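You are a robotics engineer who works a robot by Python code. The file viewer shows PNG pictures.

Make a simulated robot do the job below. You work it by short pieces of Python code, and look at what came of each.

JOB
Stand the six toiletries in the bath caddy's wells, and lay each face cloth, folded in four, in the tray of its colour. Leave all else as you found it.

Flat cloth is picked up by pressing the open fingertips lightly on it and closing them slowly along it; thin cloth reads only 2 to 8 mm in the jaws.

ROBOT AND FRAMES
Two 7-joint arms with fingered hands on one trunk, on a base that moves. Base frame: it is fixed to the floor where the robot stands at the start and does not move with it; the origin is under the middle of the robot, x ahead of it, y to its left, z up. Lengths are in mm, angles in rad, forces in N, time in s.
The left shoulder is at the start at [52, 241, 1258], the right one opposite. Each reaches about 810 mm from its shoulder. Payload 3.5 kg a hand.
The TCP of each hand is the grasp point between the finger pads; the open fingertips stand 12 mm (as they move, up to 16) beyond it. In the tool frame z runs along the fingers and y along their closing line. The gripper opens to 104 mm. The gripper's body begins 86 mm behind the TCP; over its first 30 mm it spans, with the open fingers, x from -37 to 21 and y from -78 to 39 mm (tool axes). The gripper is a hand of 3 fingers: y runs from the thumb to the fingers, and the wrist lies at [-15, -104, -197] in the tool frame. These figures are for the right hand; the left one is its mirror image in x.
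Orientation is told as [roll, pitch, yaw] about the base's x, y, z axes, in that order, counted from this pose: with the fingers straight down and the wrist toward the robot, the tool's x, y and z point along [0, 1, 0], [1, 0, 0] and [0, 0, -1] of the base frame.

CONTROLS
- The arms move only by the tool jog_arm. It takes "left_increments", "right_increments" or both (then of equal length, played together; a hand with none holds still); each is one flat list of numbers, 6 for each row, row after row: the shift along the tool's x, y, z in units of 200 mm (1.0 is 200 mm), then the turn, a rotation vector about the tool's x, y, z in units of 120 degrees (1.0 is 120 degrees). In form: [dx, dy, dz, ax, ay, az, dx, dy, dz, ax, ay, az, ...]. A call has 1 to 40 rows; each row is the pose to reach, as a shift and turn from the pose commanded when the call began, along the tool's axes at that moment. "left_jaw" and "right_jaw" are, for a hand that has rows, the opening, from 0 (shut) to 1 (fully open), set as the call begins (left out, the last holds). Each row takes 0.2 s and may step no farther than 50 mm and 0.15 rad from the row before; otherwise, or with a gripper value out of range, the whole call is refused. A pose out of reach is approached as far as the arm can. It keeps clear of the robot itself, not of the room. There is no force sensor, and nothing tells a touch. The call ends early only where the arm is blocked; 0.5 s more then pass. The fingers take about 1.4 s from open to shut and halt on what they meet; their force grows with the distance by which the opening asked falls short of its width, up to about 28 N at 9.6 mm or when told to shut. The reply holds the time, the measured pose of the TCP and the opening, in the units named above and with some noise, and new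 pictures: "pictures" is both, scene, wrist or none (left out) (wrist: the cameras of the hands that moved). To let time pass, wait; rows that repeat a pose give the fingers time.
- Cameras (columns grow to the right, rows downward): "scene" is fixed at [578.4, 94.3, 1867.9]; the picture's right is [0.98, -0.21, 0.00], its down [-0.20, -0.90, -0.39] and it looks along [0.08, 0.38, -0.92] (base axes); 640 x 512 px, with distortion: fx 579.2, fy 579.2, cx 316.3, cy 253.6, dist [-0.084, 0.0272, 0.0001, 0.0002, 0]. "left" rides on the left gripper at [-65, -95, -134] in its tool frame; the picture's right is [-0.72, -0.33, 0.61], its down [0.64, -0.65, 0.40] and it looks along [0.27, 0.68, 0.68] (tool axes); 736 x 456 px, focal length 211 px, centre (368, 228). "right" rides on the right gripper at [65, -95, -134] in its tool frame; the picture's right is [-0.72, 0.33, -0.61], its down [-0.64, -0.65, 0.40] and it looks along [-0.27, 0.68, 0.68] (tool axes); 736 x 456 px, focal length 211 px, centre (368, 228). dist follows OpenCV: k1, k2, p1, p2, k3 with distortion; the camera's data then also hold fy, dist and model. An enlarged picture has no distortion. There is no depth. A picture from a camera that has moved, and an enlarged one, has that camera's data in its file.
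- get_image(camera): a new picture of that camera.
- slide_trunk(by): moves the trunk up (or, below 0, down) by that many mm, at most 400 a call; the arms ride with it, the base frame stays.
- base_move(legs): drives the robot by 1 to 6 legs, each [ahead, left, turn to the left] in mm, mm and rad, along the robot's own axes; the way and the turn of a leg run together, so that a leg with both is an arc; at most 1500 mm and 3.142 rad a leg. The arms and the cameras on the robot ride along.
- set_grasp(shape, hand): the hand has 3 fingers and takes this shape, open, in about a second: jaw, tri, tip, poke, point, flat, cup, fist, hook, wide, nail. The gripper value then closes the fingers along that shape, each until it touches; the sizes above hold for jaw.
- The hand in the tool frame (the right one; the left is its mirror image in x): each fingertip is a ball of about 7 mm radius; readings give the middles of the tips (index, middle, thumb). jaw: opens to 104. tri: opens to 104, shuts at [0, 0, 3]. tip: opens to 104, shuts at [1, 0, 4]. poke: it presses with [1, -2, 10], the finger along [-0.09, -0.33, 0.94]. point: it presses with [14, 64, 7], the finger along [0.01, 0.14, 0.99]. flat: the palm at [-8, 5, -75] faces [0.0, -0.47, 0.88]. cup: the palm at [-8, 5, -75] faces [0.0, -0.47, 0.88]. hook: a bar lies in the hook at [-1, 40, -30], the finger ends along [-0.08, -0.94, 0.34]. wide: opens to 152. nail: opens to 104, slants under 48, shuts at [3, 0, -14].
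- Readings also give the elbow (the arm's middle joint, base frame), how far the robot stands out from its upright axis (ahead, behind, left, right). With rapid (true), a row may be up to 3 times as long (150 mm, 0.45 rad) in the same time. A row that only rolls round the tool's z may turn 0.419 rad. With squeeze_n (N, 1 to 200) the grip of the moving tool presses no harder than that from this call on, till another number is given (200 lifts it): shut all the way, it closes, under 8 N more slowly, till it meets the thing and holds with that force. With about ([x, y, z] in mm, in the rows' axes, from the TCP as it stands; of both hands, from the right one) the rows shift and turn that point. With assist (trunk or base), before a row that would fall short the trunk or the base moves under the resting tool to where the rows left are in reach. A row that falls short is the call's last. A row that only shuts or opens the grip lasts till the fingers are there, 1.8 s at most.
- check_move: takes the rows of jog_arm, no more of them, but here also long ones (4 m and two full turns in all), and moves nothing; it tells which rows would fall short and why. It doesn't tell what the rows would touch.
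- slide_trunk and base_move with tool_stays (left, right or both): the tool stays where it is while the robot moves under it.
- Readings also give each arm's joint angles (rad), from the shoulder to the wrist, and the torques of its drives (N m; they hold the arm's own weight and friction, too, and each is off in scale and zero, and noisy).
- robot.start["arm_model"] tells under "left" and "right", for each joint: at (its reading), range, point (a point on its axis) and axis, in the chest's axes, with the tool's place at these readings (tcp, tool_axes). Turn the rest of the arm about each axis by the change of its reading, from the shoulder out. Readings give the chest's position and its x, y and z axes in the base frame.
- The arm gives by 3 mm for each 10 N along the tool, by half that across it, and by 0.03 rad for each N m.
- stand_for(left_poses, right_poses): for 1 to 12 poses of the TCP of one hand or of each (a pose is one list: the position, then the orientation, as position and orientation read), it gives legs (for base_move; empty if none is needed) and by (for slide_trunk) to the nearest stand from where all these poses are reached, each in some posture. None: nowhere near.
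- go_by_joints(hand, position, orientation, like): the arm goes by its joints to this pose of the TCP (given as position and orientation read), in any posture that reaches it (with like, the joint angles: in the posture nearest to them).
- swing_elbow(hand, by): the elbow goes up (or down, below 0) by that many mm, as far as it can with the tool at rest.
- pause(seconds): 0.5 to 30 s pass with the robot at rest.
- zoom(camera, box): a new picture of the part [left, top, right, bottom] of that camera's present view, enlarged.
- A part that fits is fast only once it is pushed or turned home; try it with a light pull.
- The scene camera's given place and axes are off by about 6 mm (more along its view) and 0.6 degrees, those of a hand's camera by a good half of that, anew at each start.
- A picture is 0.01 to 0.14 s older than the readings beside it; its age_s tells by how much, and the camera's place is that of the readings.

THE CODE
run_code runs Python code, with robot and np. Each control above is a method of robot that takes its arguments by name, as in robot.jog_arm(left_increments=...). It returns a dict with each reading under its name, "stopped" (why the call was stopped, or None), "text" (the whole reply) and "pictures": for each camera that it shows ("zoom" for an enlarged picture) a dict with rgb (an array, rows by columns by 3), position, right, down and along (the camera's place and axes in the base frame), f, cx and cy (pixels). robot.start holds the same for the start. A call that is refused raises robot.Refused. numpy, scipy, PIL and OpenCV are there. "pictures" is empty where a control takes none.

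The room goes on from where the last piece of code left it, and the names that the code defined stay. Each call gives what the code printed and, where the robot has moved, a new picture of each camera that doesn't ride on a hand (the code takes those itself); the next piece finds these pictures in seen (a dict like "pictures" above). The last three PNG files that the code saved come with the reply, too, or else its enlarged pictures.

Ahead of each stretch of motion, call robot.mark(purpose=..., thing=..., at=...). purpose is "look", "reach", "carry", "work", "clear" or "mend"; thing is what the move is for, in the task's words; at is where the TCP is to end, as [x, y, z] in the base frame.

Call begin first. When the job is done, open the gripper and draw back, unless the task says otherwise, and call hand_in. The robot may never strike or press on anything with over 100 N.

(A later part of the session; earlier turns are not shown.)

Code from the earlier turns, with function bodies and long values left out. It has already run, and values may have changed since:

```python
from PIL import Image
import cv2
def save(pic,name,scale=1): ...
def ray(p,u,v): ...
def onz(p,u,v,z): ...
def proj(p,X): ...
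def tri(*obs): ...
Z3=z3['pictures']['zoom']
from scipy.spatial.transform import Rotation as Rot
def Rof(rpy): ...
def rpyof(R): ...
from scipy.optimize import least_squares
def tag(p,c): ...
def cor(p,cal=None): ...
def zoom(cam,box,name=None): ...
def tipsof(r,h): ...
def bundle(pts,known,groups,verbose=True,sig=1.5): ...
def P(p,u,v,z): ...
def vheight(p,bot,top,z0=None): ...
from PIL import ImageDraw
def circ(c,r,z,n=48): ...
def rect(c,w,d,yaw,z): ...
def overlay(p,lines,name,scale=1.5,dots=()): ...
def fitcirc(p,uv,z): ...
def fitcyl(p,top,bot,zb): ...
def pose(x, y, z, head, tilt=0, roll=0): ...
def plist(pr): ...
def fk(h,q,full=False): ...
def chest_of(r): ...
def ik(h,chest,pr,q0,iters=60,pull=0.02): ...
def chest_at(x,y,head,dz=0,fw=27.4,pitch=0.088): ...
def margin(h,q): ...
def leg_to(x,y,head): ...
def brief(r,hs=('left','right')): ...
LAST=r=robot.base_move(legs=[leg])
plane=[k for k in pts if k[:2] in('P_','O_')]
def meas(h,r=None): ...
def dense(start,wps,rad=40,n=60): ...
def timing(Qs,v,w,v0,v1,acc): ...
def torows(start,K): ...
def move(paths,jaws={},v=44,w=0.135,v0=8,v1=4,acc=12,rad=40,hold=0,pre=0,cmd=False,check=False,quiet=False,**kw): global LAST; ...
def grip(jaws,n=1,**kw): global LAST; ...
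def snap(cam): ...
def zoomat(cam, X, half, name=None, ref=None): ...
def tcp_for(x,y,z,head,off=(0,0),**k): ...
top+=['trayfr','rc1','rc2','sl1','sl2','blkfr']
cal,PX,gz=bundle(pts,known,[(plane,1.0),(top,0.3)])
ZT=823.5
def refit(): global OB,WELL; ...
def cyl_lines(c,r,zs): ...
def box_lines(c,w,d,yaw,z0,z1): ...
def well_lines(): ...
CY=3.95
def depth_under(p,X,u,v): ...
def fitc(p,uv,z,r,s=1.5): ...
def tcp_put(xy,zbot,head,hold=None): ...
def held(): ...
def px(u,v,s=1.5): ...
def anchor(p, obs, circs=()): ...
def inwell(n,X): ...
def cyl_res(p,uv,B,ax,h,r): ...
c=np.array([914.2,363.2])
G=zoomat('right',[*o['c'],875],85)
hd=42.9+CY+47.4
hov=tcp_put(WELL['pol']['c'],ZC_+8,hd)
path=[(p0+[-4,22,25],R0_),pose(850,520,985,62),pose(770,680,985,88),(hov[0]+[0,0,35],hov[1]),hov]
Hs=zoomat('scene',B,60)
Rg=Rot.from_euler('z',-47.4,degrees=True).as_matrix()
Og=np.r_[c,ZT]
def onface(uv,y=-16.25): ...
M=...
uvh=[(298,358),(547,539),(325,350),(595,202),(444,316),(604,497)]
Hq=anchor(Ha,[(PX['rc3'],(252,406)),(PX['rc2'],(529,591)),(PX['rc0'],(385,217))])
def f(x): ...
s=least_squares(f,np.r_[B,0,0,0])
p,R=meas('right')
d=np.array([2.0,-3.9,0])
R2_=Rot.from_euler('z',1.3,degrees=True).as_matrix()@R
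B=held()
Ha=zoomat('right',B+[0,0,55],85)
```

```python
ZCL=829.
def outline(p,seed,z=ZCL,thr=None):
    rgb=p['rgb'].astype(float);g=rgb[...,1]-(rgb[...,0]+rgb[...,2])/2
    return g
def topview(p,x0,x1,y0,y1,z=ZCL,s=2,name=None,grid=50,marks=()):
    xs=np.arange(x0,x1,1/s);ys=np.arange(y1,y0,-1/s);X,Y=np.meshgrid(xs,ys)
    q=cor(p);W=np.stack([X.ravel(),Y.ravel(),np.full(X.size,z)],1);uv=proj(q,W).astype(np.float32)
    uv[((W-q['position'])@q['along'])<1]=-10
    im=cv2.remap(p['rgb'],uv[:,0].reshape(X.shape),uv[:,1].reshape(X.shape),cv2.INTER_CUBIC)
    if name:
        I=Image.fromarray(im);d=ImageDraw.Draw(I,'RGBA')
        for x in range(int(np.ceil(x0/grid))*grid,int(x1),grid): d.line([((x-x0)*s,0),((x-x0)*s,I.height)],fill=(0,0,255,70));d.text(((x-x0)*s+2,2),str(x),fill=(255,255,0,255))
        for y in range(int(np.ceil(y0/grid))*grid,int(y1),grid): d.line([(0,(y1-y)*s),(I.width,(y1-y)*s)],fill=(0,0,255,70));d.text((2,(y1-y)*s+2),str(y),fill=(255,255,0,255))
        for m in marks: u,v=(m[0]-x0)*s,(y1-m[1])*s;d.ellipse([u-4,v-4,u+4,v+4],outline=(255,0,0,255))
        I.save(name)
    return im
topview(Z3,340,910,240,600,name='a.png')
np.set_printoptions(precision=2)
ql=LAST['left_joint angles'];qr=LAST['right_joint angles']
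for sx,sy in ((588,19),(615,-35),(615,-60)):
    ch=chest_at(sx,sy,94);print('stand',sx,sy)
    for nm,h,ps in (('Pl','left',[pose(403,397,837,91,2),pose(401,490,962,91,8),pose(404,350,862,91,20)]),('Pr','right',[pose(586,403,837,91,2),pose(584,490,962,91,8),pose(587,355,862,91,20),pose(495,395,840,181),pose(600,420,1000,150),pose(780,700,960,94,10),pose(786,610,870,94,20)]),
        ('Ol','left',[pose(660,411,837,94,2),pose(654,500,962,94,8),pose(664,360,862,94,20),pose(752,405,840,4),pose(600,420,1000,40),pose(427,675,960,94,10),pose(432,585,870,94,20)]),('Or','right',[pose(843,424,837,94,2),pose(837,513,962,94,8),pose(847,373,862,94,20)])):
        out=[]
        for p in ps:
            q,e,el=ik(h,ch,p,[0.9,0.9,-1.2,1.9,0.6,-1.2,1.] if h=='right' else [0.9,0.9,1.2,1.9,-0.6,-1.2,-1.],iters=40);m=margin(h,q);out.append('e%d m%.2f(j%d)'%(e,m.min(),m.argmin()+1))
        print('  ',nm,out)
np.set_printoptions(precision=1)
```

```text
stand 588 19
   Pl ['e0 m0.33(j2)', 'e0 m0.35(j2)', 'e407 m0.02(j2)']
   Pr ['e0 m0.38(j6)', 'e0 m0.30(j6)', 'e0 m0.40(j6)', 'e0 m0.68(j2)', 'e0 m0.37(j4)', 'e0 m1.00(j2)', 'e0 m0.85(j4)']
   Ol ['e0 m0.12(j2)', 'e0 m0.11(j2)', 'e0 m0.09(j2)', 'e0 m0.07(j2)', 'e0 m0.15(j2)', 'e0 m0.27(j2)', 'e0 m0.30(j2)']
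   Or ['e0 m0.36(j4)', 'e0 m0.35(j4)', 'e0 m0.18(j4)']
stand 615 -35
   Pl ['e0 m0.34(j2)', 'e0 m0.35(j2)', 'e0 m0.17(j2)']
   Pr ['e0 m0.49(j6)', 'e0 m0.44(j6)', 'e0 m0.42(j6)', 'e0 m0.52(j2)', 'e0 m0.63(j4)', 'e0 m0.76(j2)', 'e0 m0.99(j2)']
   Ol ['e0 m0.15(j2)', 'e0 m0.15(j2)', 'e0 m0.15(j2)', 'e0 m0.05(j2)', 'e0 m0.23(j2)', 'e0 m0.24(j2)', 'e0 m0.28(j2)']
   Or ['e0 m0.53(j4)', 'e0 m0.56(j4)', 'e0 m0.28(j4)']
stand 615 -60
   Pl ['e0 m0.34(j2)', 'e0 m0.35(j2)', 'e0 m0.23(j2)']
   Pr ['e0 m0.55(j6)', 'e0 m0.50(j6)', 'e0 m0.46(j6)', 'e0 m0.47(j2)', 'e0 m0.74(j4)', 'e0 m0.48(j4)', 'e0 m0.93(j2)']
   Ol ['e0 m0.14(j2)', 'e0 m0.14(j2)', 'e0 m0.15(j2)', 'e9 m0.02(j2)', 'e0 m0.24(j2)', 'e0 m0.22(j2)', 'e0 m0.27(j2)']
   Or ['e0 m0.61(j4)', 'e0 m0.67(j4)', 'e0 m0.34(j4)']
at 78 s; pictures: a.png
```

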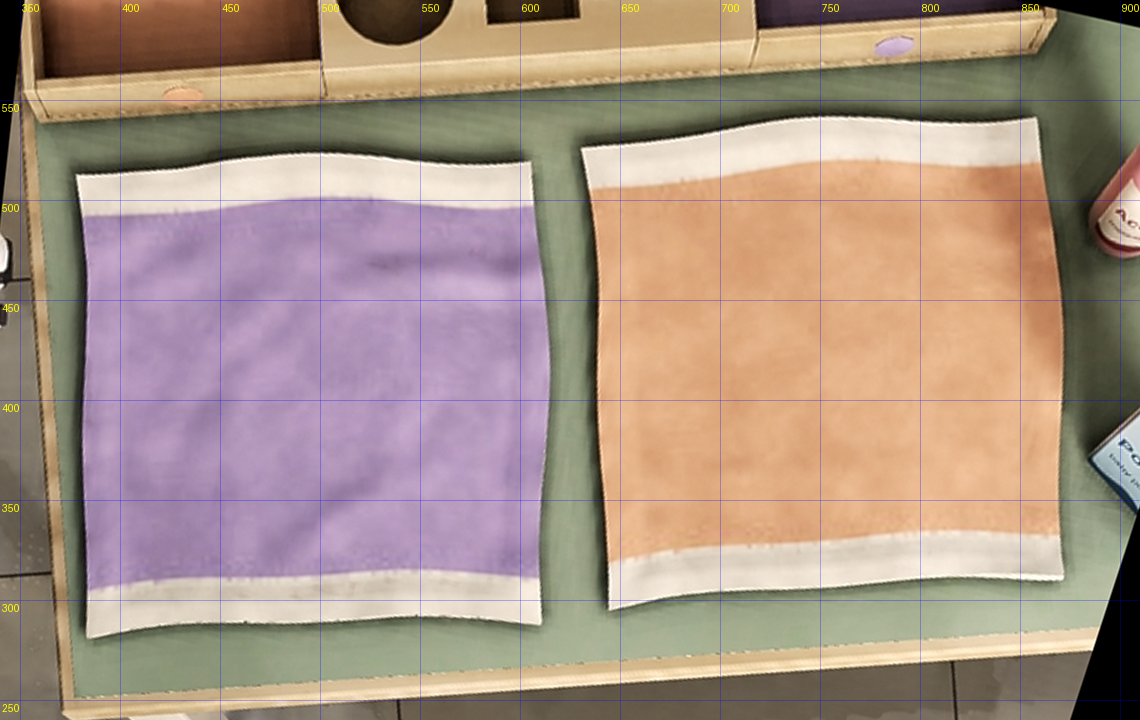

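```python
np.set_printoptions(precision=2)
seed=[0.9,0.9,-1.2,1.9,0.6,-1.2,1.]
for sx,sy in ((588,19),(615,-35),(615,-55)):
    ch=chest_at(sx,sy,94);print('stand',sx,sy)
    for nm,h,ps in (('Pl','left',[pose(403,397,837,91,2),pose(401,490,962,91,8),pose(404,350,862,91,20)]),
        ('Ol','left',[pose(660,411,837,94,2),pose(654,500,962,94,8),pose(664,360,862,94,20),pose(752,405,840,4),pose(600,420,1000,40),pose(427,675,960,94,10),pose(432,585,870,94,20)])):
        out=[]
        for p in ps:
            q,e,el=ik(h,ch,p,seed,iters=40);m=margin(h,q);out.append('e%d m%.2f(j%d)'%(e,m.min(),m.argmin()+1))
        print('  ',nm,out)
np.set_printoptions(precision=1)
r=move({'left':[pose(300,360,1000,92),pose(403,430,900,91,2)]},check=True)
```

```text
stand 588 19
   Pl ['e0 m0.38(j4)', 'e0 m0.39(j4)', 'e0 m0.19(j4)']
   Ol ['e0 m0.34(j2)', 'e0 m0.33(j2)', 'e0 m0.33(j2)', 'e0 m0.26(j2)', 'e0 m0.51(j4)', 'e0 m0.72(j2)', 'e0 m0.87(j2)']
stand 615 -35
   Pl ['e0 m0.54(j4)', 'e0 m0.60(j4)', 'e0 m0.30(j4)']
   Ol ['e0 m0.39(j2)', 'e0 m0.38(j2)', 'e0 m0.41(j2)', 'e0 m0.25(j2)', 'e0 m0.68(j4)', 'e0 m0.59(j2)', 'e0 m0.82(j2)']
stand 615 -55
   Pl ['e0 m0.62(j4)', 'e0 m0.69(j4)', 'e0 m0.35(j4)']
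   Ol ['e0 m0.37(j2)', 'e0 m0.35(j2)', 'e0 m0.40(j2)', 'e0 m0.18(j2)', 'e0 m0.77(j4)', 'e0 m0.45(j4)', 'e0 m0.77(j2)']
10 rows: left hand would fall short: row 1, 2, 3, 4, 5, 6, 7 (row 1: joint 4 at its end (1 is at the shoulder); short by 7.0 mm and 0.0 rad; another posture of the arm reaches the last pose; with assist the robot looks for a place from which the rows are in reach)
left fingertips at the last pose, as now bent (base frame): [[409.0, 488.0, 899.0], [392.0, 488.0, 898.0], [405.0, 371.0, 896.0]]
at 78 s; pictures: scene
```

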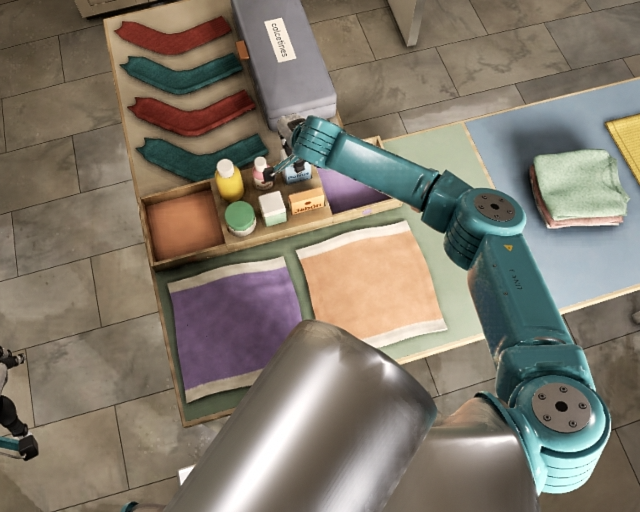

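```python
STAND=(612,-40,94)
sh=np.array([STAND[0]-588.3,STAND[1]-19.3,0])
PL=np.array([402.5,400.5]);PR=np.array([593,404.])
preL=pose(*(np.r_[PL,885]-sh),91,2);preR=pose(*(np.r_[PR,885]-sh),91,2)
pl,Rl=meas('left');pr,Rr=meas('right')
paths={'left':[(pl+[0,70,-25],Rl),pose(330,460,940,92),preL],'right':[(pr+[0,0,85],Rr),pose(600,520,975,92),preR]}
r=move(paths,rad=[30,50],check=True)
```

```text
12 rows: every row is in reach
left fingertips at the last pose, as now bent (base frame): [[385.0, 518.0, 884.0], [368.0, 518.0, 883.0], [381.0, 401.0, 881.0]]
right fingertips at the last pose, as now bent (base frame): [[564.0, 481.0, 882.0], [581.0, 481.0, 882.0], [572.0, 437.0, 882.0]]
at 78 s; pictures: scene
```

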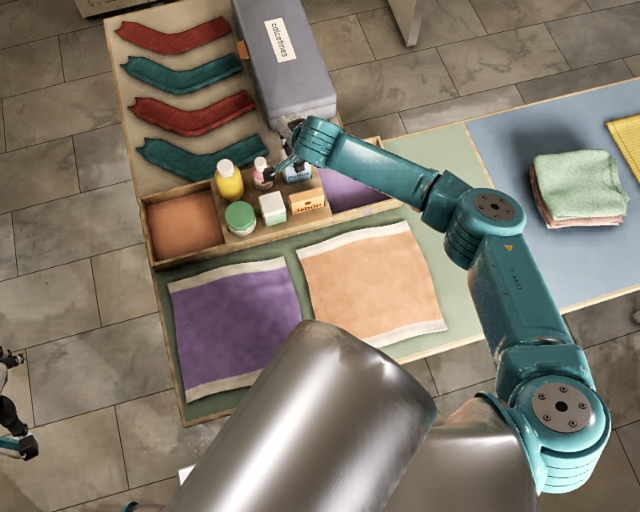

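```python
robot.mark(purpose='clear',thing='baby-powder tin',at=[664,679,995])
grip({'right':56})
robot.mark(purpose='reach',thing='purple face cloth',at=[593,404,837])
move(paths,jaws={'left':56},rad=[30,50])
LAST=r=robot.base_move(legs=[leg_to(*STAND)]);brief(r);print(r['text'].split('\n')[-1])
L3=snap('left');R3=snap('right');save(L3,'a.png',1.5);save(R3,'b.png',1.5)
Sx=zoomat('scene',[600,630,880],130,'c.png')
```

```text
t 79.2 stopped None base [588.3, 19.3, 1.642] chest [585.4, 53.6, 1259.1]
  right [663.8, 678.3, 912.7] [ 0.3 -0.2 95.3] w 54.6 q [1.225, 0.328, -1.295, 1.117, 0.668, -1.04, 0.88] elbow [875.4, 366.3, 1140.4]
  tips [[6.5, 35.1, 4.0], [-11.6, 34.6, 3.6], [-0.8, -36.3, 3.0]]
t 82.1 stopped None base [588.3, 19.3, 1.642] chest [585.4, 53.6, 1259.0]
  left [379.7, 460.0, 884.2] [-0.1 -1.7 90.9] w 54.9 q [0.325, 0.489, -0.564, 2.072, 0.166, -1.417, 0.653] elbow [207.3, 133.9, 997.5]
  right [571.3, 461.7, 885.0] [-0.2 -1.5 90.8] w 54.7 q [1.042, 0.298, -1.518, 1.857, 0.293, -1.614, 1.564] elbow [867.5, 339.2, 1087.2]
["left joints allow a turn about the tool's z of: [3.84, -1.222]", "right joints allow a turn about the tool's z of: [1.745, -1.396]"]
t 83.4 stopped None base [612.2, -35.2, 1.647] chest [609.5, -5.3, 1259.7]
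  left [405.8, 400.9, 884.7] [-0.1 -1.8 90.9] w 54.9 q [0.323, 0.489, -0.565, 2.075, 0.161, -1.415, 0.654] elbow [234.2, 75.9, 996.6]
  right [596.4, 402.0, 886.8] [ 0.  -1.8 90.8] w 54.7 q [1.042, 0.298, -1.518, 1.859, 0.29, -1.614, 1.564] elbow [891.4, 280.0, 1088.5]
chest axes: [[-0.0732, 0.9934, -0.088], [-0.9973, -0.0735, 0.0002], [-0.0063, 0.0878, 0.9961]]
at 83 s; pictures: scene, a.png, b.png, c.png
```

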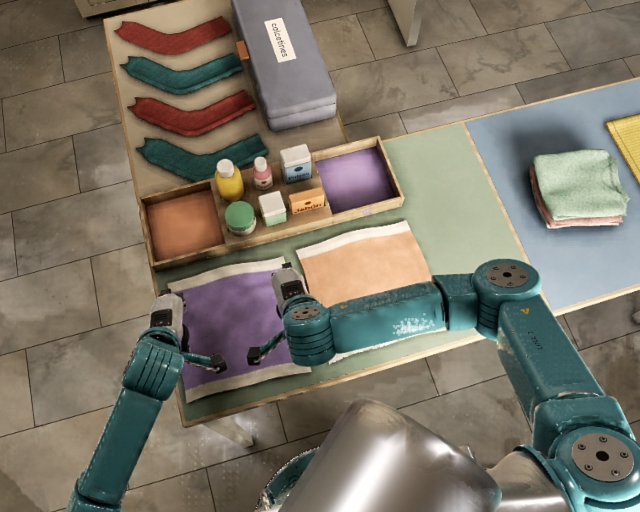

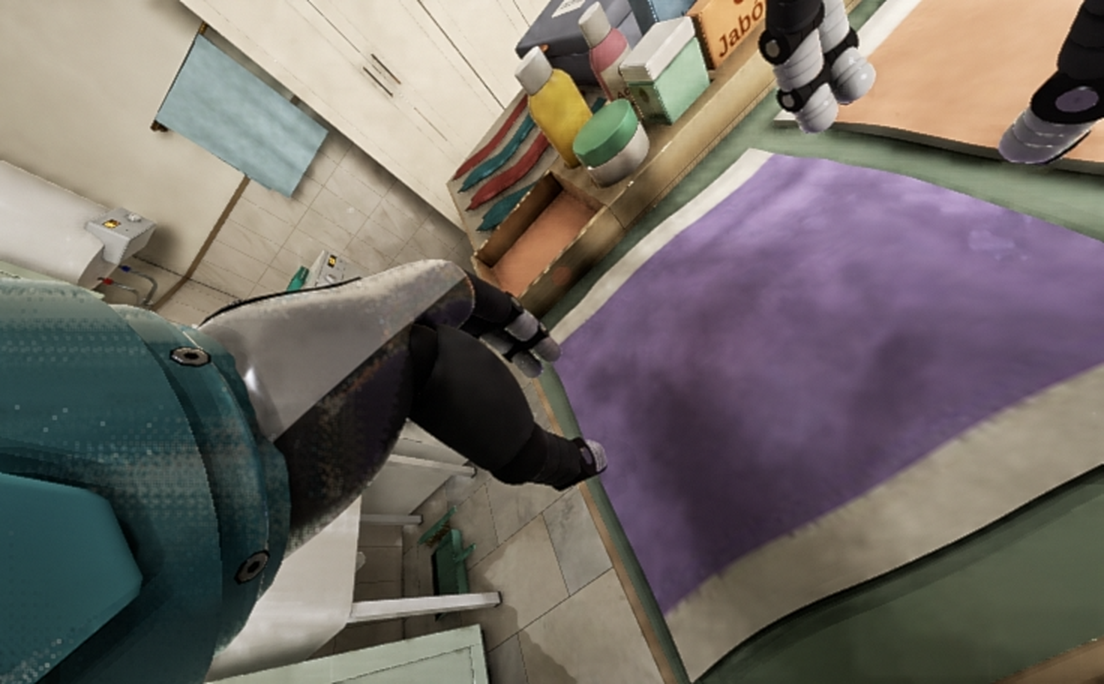

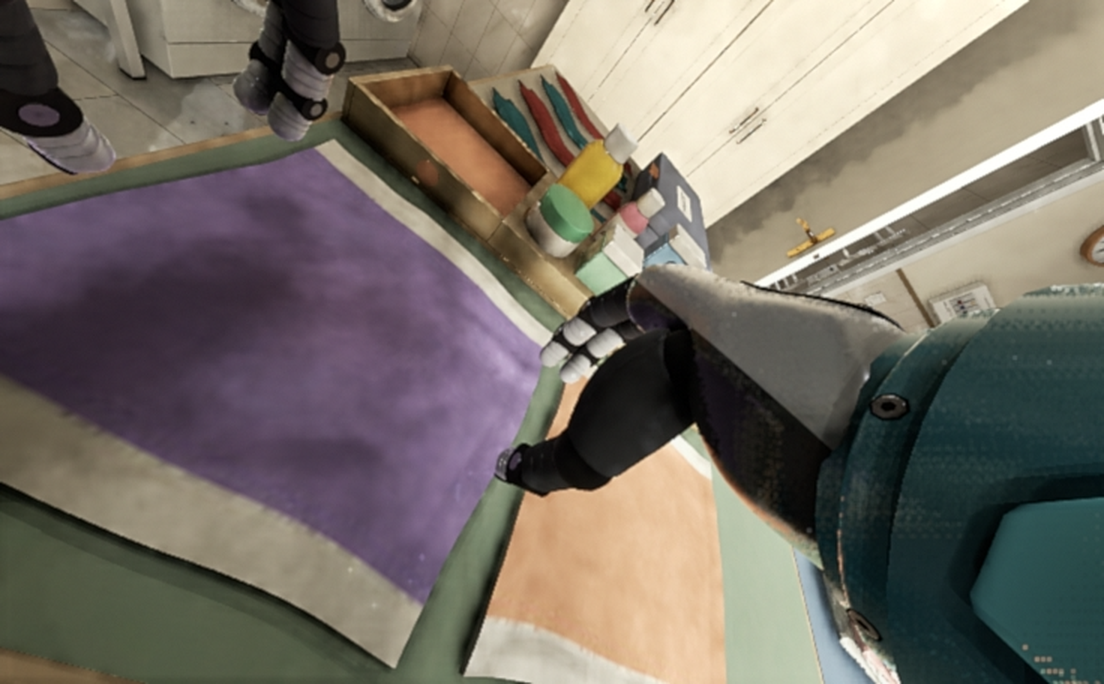

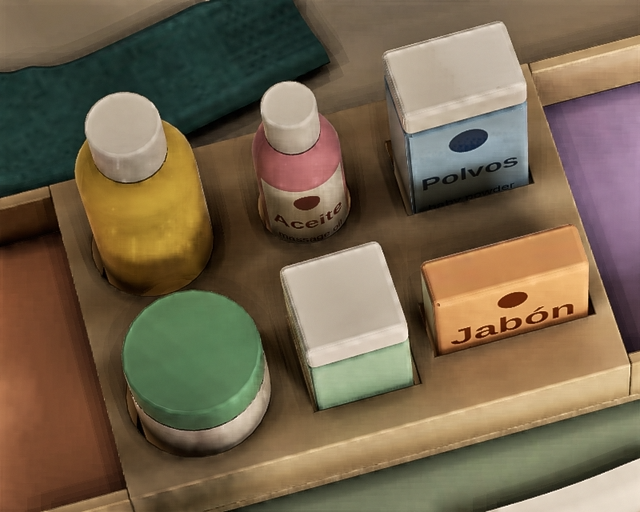

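```python
L3a=zoom('left',[480,0,736,158]);R3a=zoom('right',[0,20,256,178])
tl=tipsof(LAST,'left');tr=tipsof(LAST,'right');print(tl,tr)
def ball(c,p,r=7):
    q=cor(p);d=c-q['position'];d/=np.linalg.norm(d);a=np.cross(d,[0,0,1]);a/=np.linalg.norm(a);b=np.cross(d,a);t=np.linspace(0,2*np.pi,33)[:,None]
    return c+r*(np.cos(t)*a+np.sin(t)*b)
known_pts=[PX[k] for k in plane+top+['dot','dot2']]
overlay(L3a,[ball(t,L3a) for t in tr],'a.png',dots=known_pts)
overlay(R3a,[ball(t,R3a) for t in tl],'b.png',dots=known_pts)
R3b=zoom('right',[200,330,400,454]);overlay(R3b,[],'c.png',dots=known_pts)
```

```text
[[410.9 436.4 881.7]
 [394.2 435.2 882.2]
 [406.2 365.1 880.5]] [[589.4 437.1 883.9]
 [607.5 436.8 884.3]
 [597.7 365.8 882.7]]
at 83 s; pictures: a.png, b.png, c.png
```

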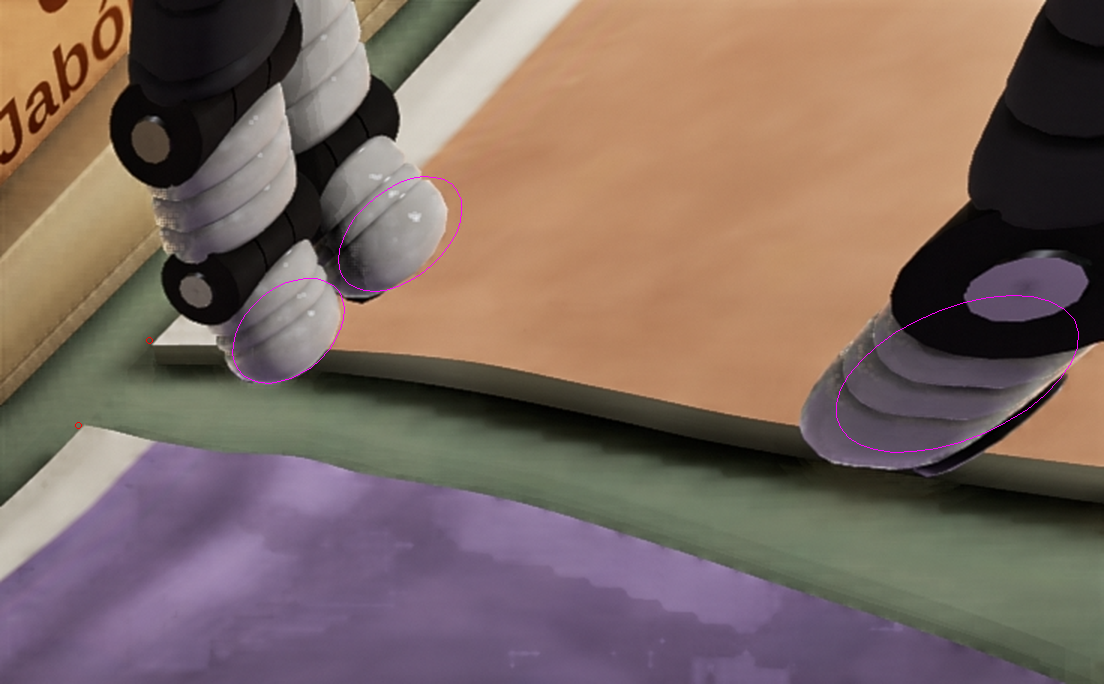

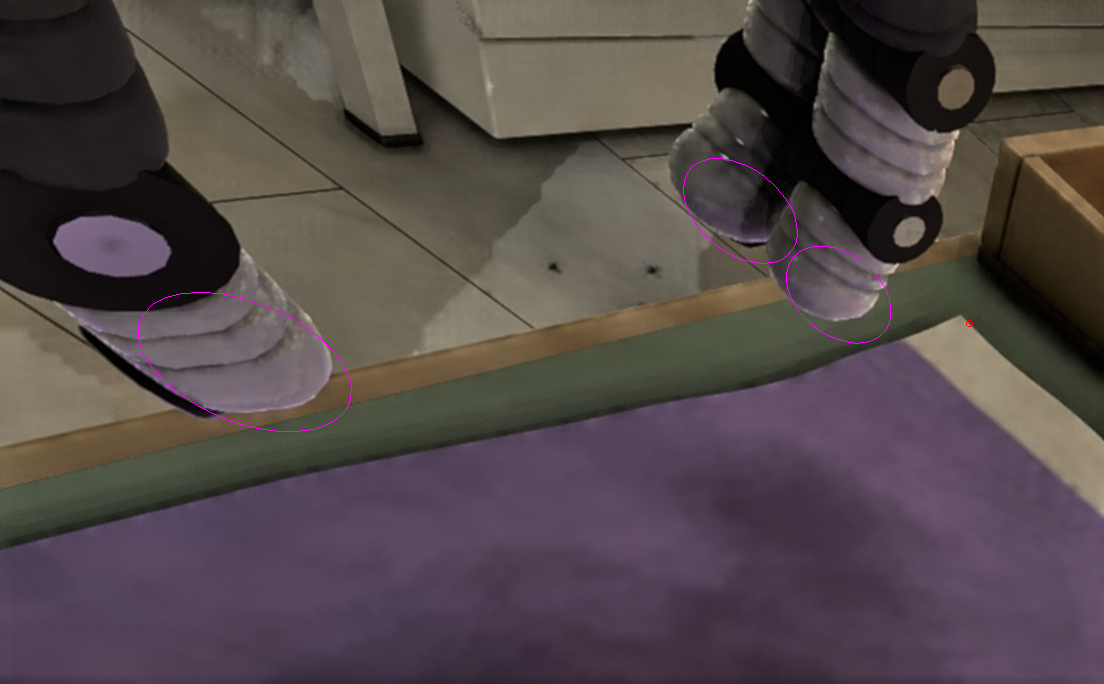

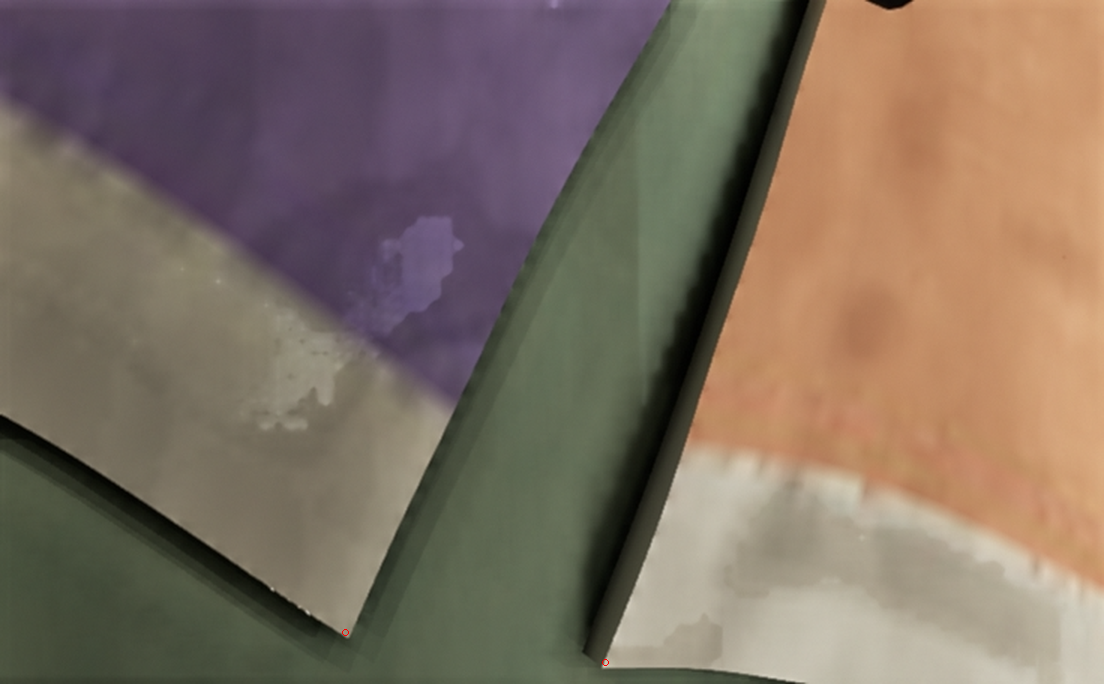

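```python
def tq(): print({h:LAST[h+'_joint torques'] for h in('left','right')})
tq()
pl,Rl=meas('left');pr,Rr=meas('right')
gl=pose(0,0,0,91,2)[1]
move({'left':[(pl+[-2.5,-0.4,-30],gl),(pl+[-2.5,-0.4,-48.3],gl)],'right':[(pr+[-3,2,-30],gl),(pr+[-3,2,-48],gl)]},v=14,v0=5,v1=2,acc=3,rad=10)
tq();print(LAST['left_fingertips'],LAST['right_fingertips'])
tl=tipsof(LAST,'left');tr=tipsof(LAST,'right');print(tl,tr)
L4=zoomat('left',tr.mean(0),75);R4=zoomat('right',tl.mean(0),75)
overlay(L4,[ball(t,L4) for t in tr],'a.png',dots=known_pts);overlay(R4,[ball(t,R4) for t in tl],'b.png',dots=known_pts)
R4b=zoomat('right',tr.mean(0),70);overlay(R4b,[],'c.png',dots=known_pts)
```

```text
{'left': [6.33, 1.9, 3.21, 4.62, -0.29, 0.46, 0.09], 'right': [10.79, -1.31, 5.18, 2.69, -0.55, 0.14, -0.01]}
t 85.3 stopped None base [612.3, -35.5, 1.647] chest [609.4, -5.0, 1259.7]
  left [401.8, 401.4, 835.8] [-0.1 -1.6 91. ] w 54.9 q [0.262, 0.48, -0.585, 1.955, 0.105, -1.255, 0.661] elbow [237.9, 56.5, 989.9]
  right [591.3, 403.7, 838.2] [-0.2 -1.7 90.8] w 54.7 q [0.969, 0.274, -1.559, 1.735, 0.209, -1.503, 1.58] elbow [884.1, 264.6, 1064.3]
["left joints allow a turn about the tool's z of: [3.84, -1.571]", "right joints allow a turn about the tool's z of: [2.094, -1.222]"]
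{'left': [6.44, 1.1, 2.82, 5.21, -0.12, 0.42, 0.05], 'right': [10.27, -1.01, 5.36, 3.28, -0.54, 0.07, -0.03]}
[[-5.7, 35.3, 4.1], [11.0, 34.4, 3.6], [0.2, -35.9, 3.1]] [[6.5, 35.1, 4.0], [-11.6, 34.6, 3.6], [-0.8, -36.3, 3.0]]
[[406.9 436.9 832.7]
 [390.2 435.7 833.2]
 [402.2 365.6 831.7]] [[584.3 438.8 835.2]
 [602.4 438.6 835.6]
 [592.6 367.5 834.2]]
at 85 s; pictures: scene, a.png, b.png, c.png
```

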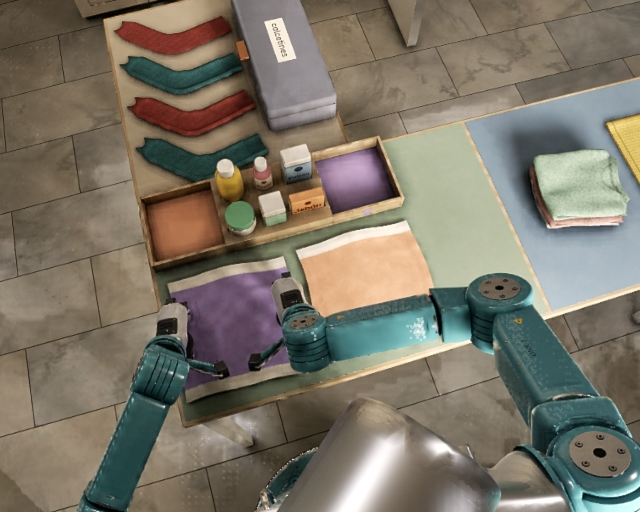

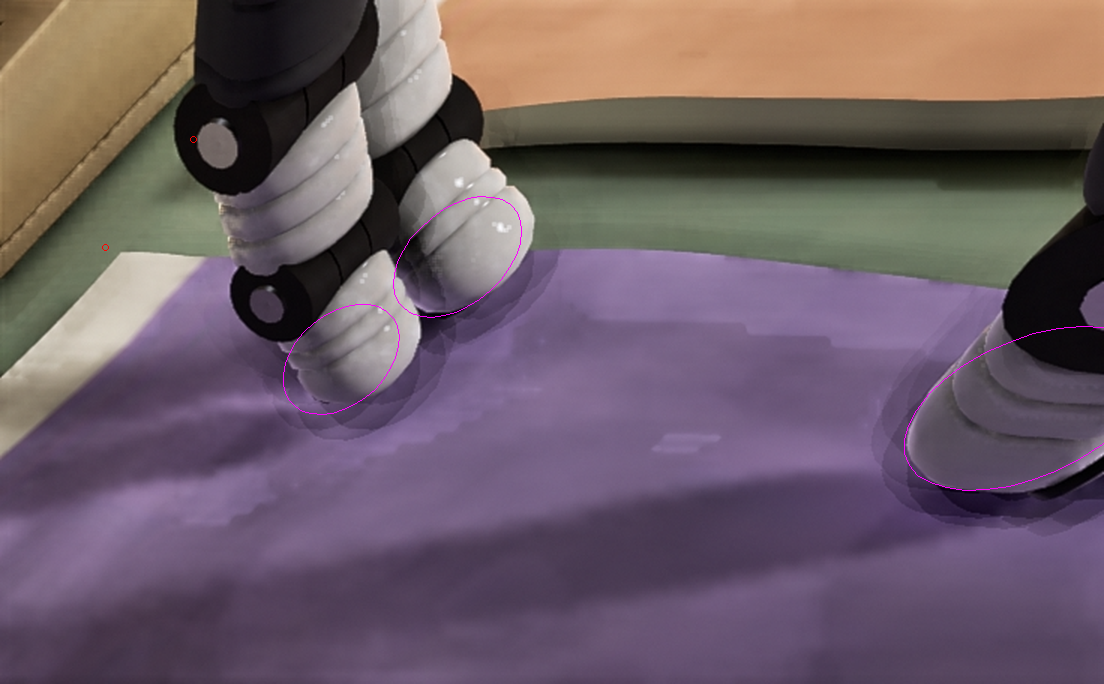

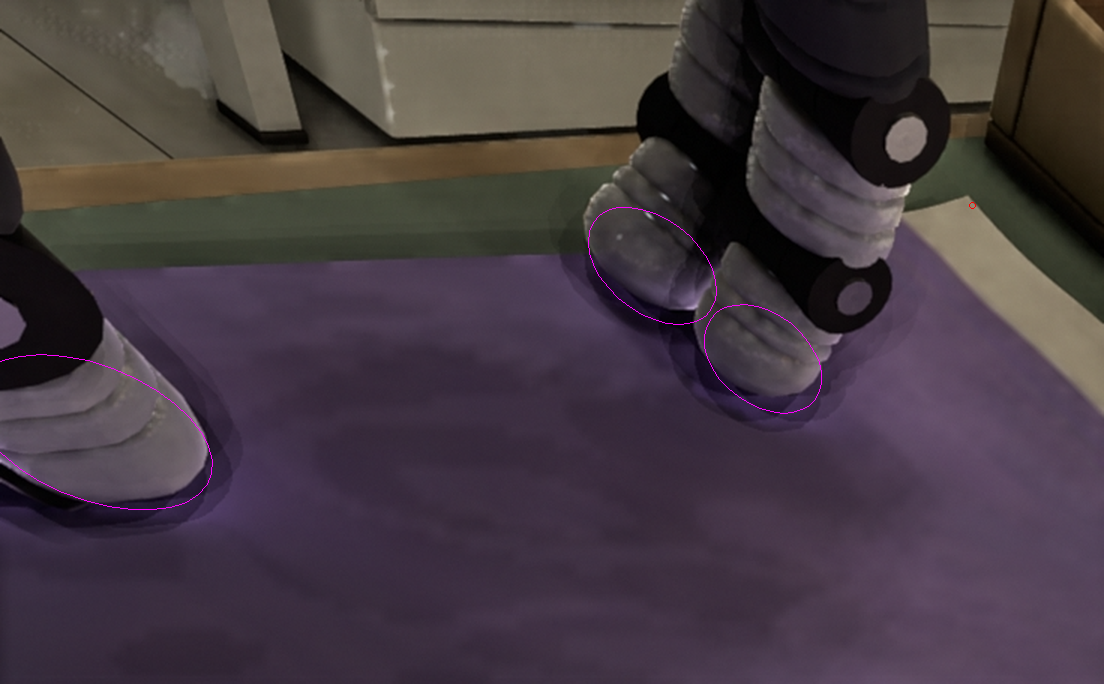

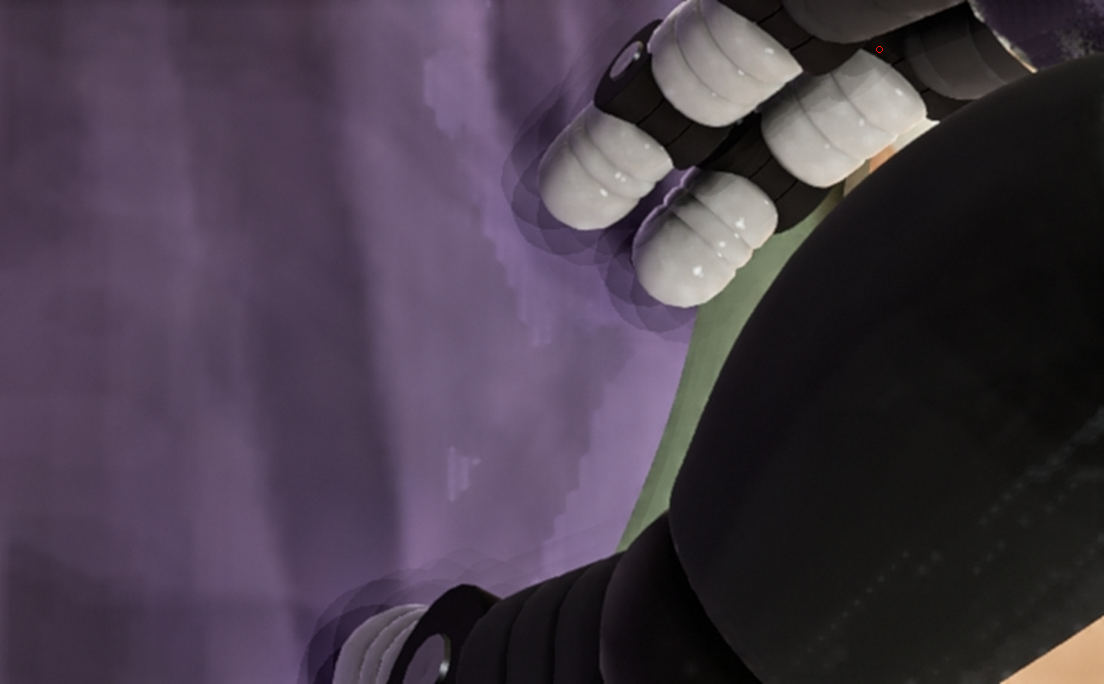

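```python
def wrench(h,r=None):
    r=r or LAST;cp,cR=chest_of(r);q=r[h+'_joint angles'];t,R,pp,ax=fk(h,q,True)
    A=(cR@ax[4:].T).T;M=np.linalg.solve(A,np.array(r[h+'_joint torques'][4:]));return meas(h,r)[1].T@M
def nudge(ds,n=1,**kw):
    global LAST
    args={}
    for h,d in ds.items():
        dt=meas(h)[1].T@np.array(d,float)/200
        args[h+'_increments']=[float(x) for k in range(1,n+1) for x in list(dt*k/n)+[0,0,0]]
    LAST=r=robot.jog_arm(**args,**kw);brief(r,list(ds));return r
def showM(): print({h:np.round(wrench(h),2).tolist() for h in('left','right')})
showM()
nudge({'left':[0,0,-2],'right':[0,0,-2.5]});tq();showM();print(LAST['left_fingertips'],LAST['right_fingertips'])
L4=zoomat('left',tr.mean(0),75,'a.png');R4=zoomat('right',tl.mean(0),75,'b.png')
```

```text
{'left': [-0.42, -0.15, 0.05], 'right': [-0.54, 0.04, -0.07]}
t 85.8 stopped None base [612.3, -35.5, 1.647] chest [609.4, -5.1, 1259.7]
  left [402.4, 401.3, 835.6] [-0.1 -1.8 90.9] w 55.3 q [0.262, 0.48, -0.585, 1.951, 0.103, -1.25, 0.661] elbow [237.9, 56.5, 989.9]
  right [592.7, 403.7, 838.0] [-0.1 -1.8 90.8] w 54.7 q [0.967, 0.274, -1.559, 1.73, 0.204, -1.499, 1.581] elbow [886.9, 264.4, 1066.4]
{'left': [5.79, 0.66, 2.69, 4.34, -0.12, 0.29, 0.08], 'right': [9.66, -1.98, 4.74, 2.98, -0.58, 0.18, -0.02]}
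{'left': [-0.32, -0.09, -0.03], 'right': [-0.58, 0.14, -0.13]}
[[-5.7, 35.3, 4.1], [11.0, 34.4, 3.6], [0.2, -35.9, 3.1]] [[6.5, 35.1, 4.0], [-11.6, 34.6, 3.6], [-0.8, -36.3, 3.0]]
at 86 s; pictures: scene, a.png, b.png
```

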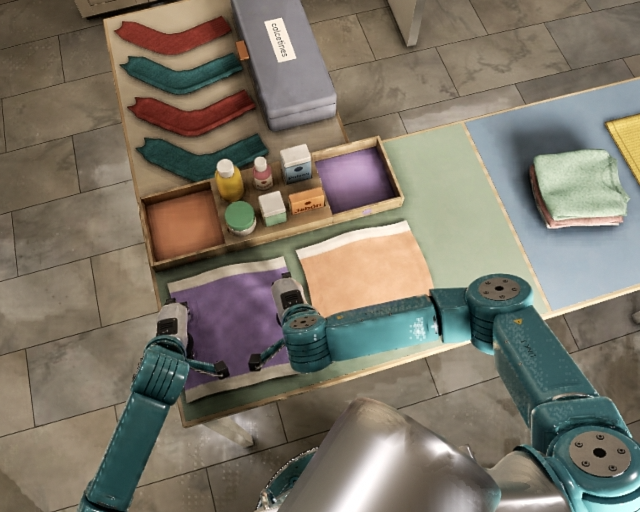

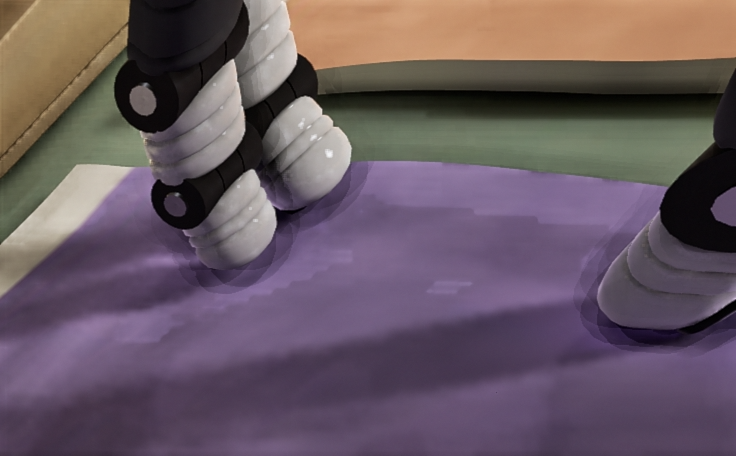

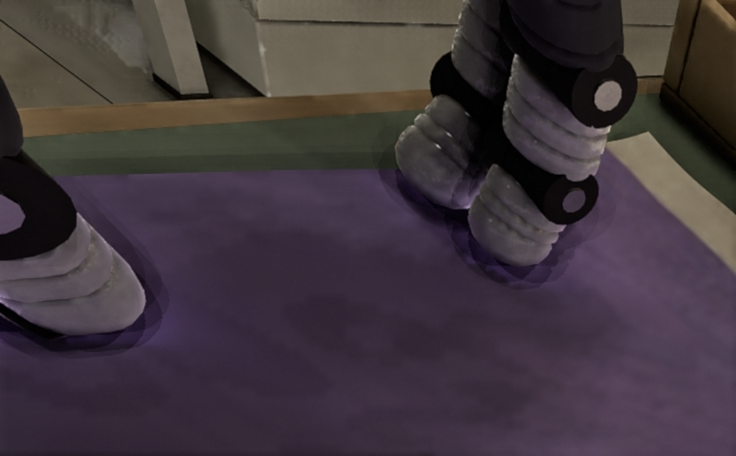

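```python
robot.mark(purpose='work',thing='purple face cloth (first fold)',at=[588,355,862])
grip({'left':0,'right':0},squeeze_n=7);tq()
L4=zoomat('left',tr.mean(0),110,'a.png');R4=zoomat('right',tl.mean(0),110,'b.png')
Sx=zoomat('scene',[495,400,830],190,'c.png')
```

```text
t 86.8 stopped None base [612.3, -35.5, 1.647] chest [609.4, -5.1, 1259.7]
  left [402.5, 401.0, 835.5] [-0.2 -1.7 90.9] w 37.6 q [0.262, 0.48, -0.585, 1.951, 0.105, -1.251, 0.661] elbow [237.9, 56.5, 989.9]
  right [592.6, 403.6, 838.1] [-0.1 -1.8 90.8] w 33.4 q [0.967, 0.274, -1.559, 1.73, 0.204, -1.499, 1.581] elbow [886.9, 264.4, 1066.4]
  tips [[-6.0, 23.5, 4.3], [10.9, 23.9, 4.4], [0.3, -27.8, 3.2]]
  tips [[6.7, 21.9, 3.5], [-10.9, 22.8, 4.3], [-0.5, -26.1, 2.8]]
{'left': [5.68, 1.4, 2.73, 4.4, -0.25, 0.4, 0.07], 'right': [10.1, -1.34, 4.88, 2.77, -0.54, 0.07, -0.01]}
at 88 s; pictures: scene, a.png, b.png, c.png
```

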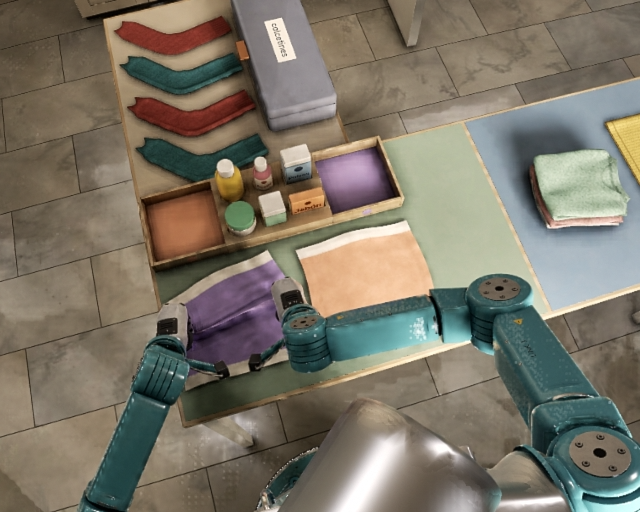

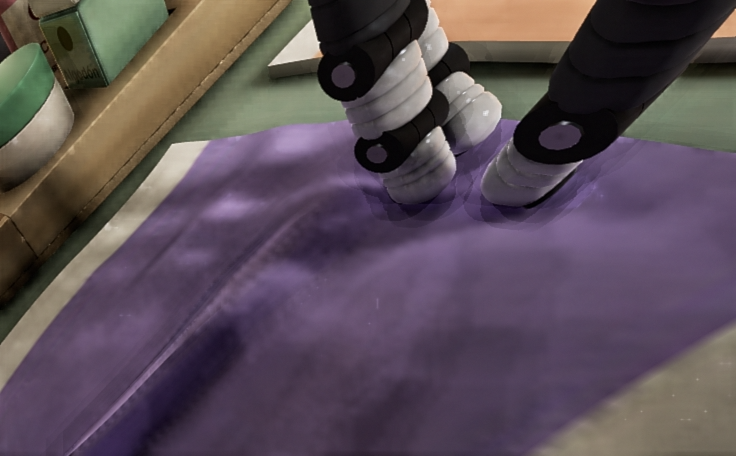

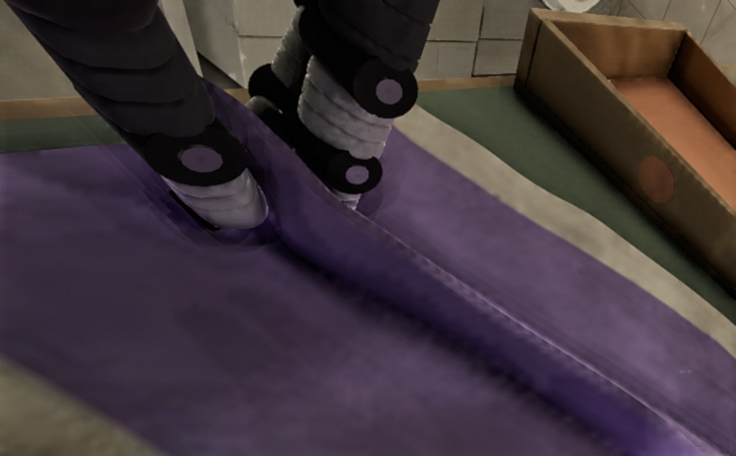

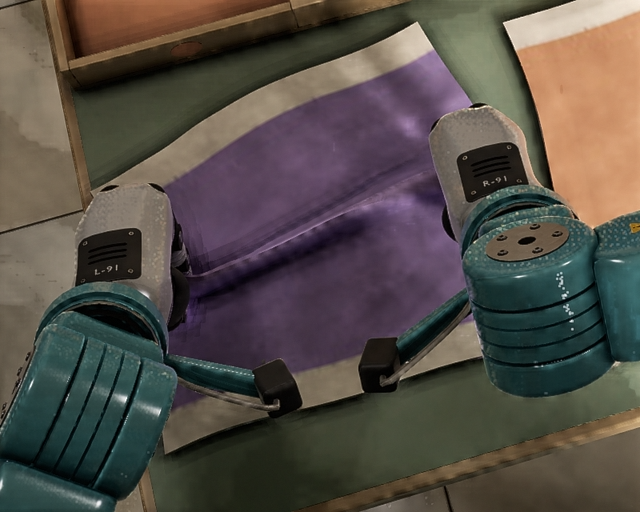

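```python
LAST=r=robot.pause(seconds=0.5);brief(r);print(LAST['left_fingertips'],LAST['right_fingertips']);tq();showM()
Sx=zoomat('scene',[495,400,830],200);topview(Sx,340,680,250,560,name='a.png',s=3)
R5=snap('right');topview(R5,450,680,250,560,name='b.png',s=3)
L5=snap('left');save(L5,'c.png',1.5)
```

```text
t 88.8 stopped None base [612.3, -35.5, 1.647] chest [609.4, -5.1, 1259.7]
  left [402.5, 401.4, 836.0] [-0.2 -1.7 90.9] w 0.0 q [0.262, 0.48, -0.585, 1.953, 0.105, -1.251, 0.661] elbow [237.9, 56.5, 989.9]
  right [592.6, 403.7, 838.1] [-0.1 -1.8 90.8] w 0.1 q [0.967, 0.274, -1.559, 1.73, 0.204, -1.499, 1.581] elbow [886.9, 264.4, 1066.4]
[[-7.4, 1.9, 3.6], [10.7, 2.7, 3.5], [-0.5, -14.4, 4.3]] [[6.1, 3.8, 3.9], [-10.4, -0.1, 3.6], [0.1, -4.8, 3.6]]
{'left': [5.05, 1.5, 2.57, 3.91, -0.08, 0.22, 0.04], 'right': [10.24, -1.51, 5.04, 2.94, -0.52, 0.1, -0.02]}
{'left': [-0.23, -0.07, 0.0], 'right': [-0.52, 0.07, -0.08]}
at 89 s; pictures: scene, a.png, b.png, c.png
```

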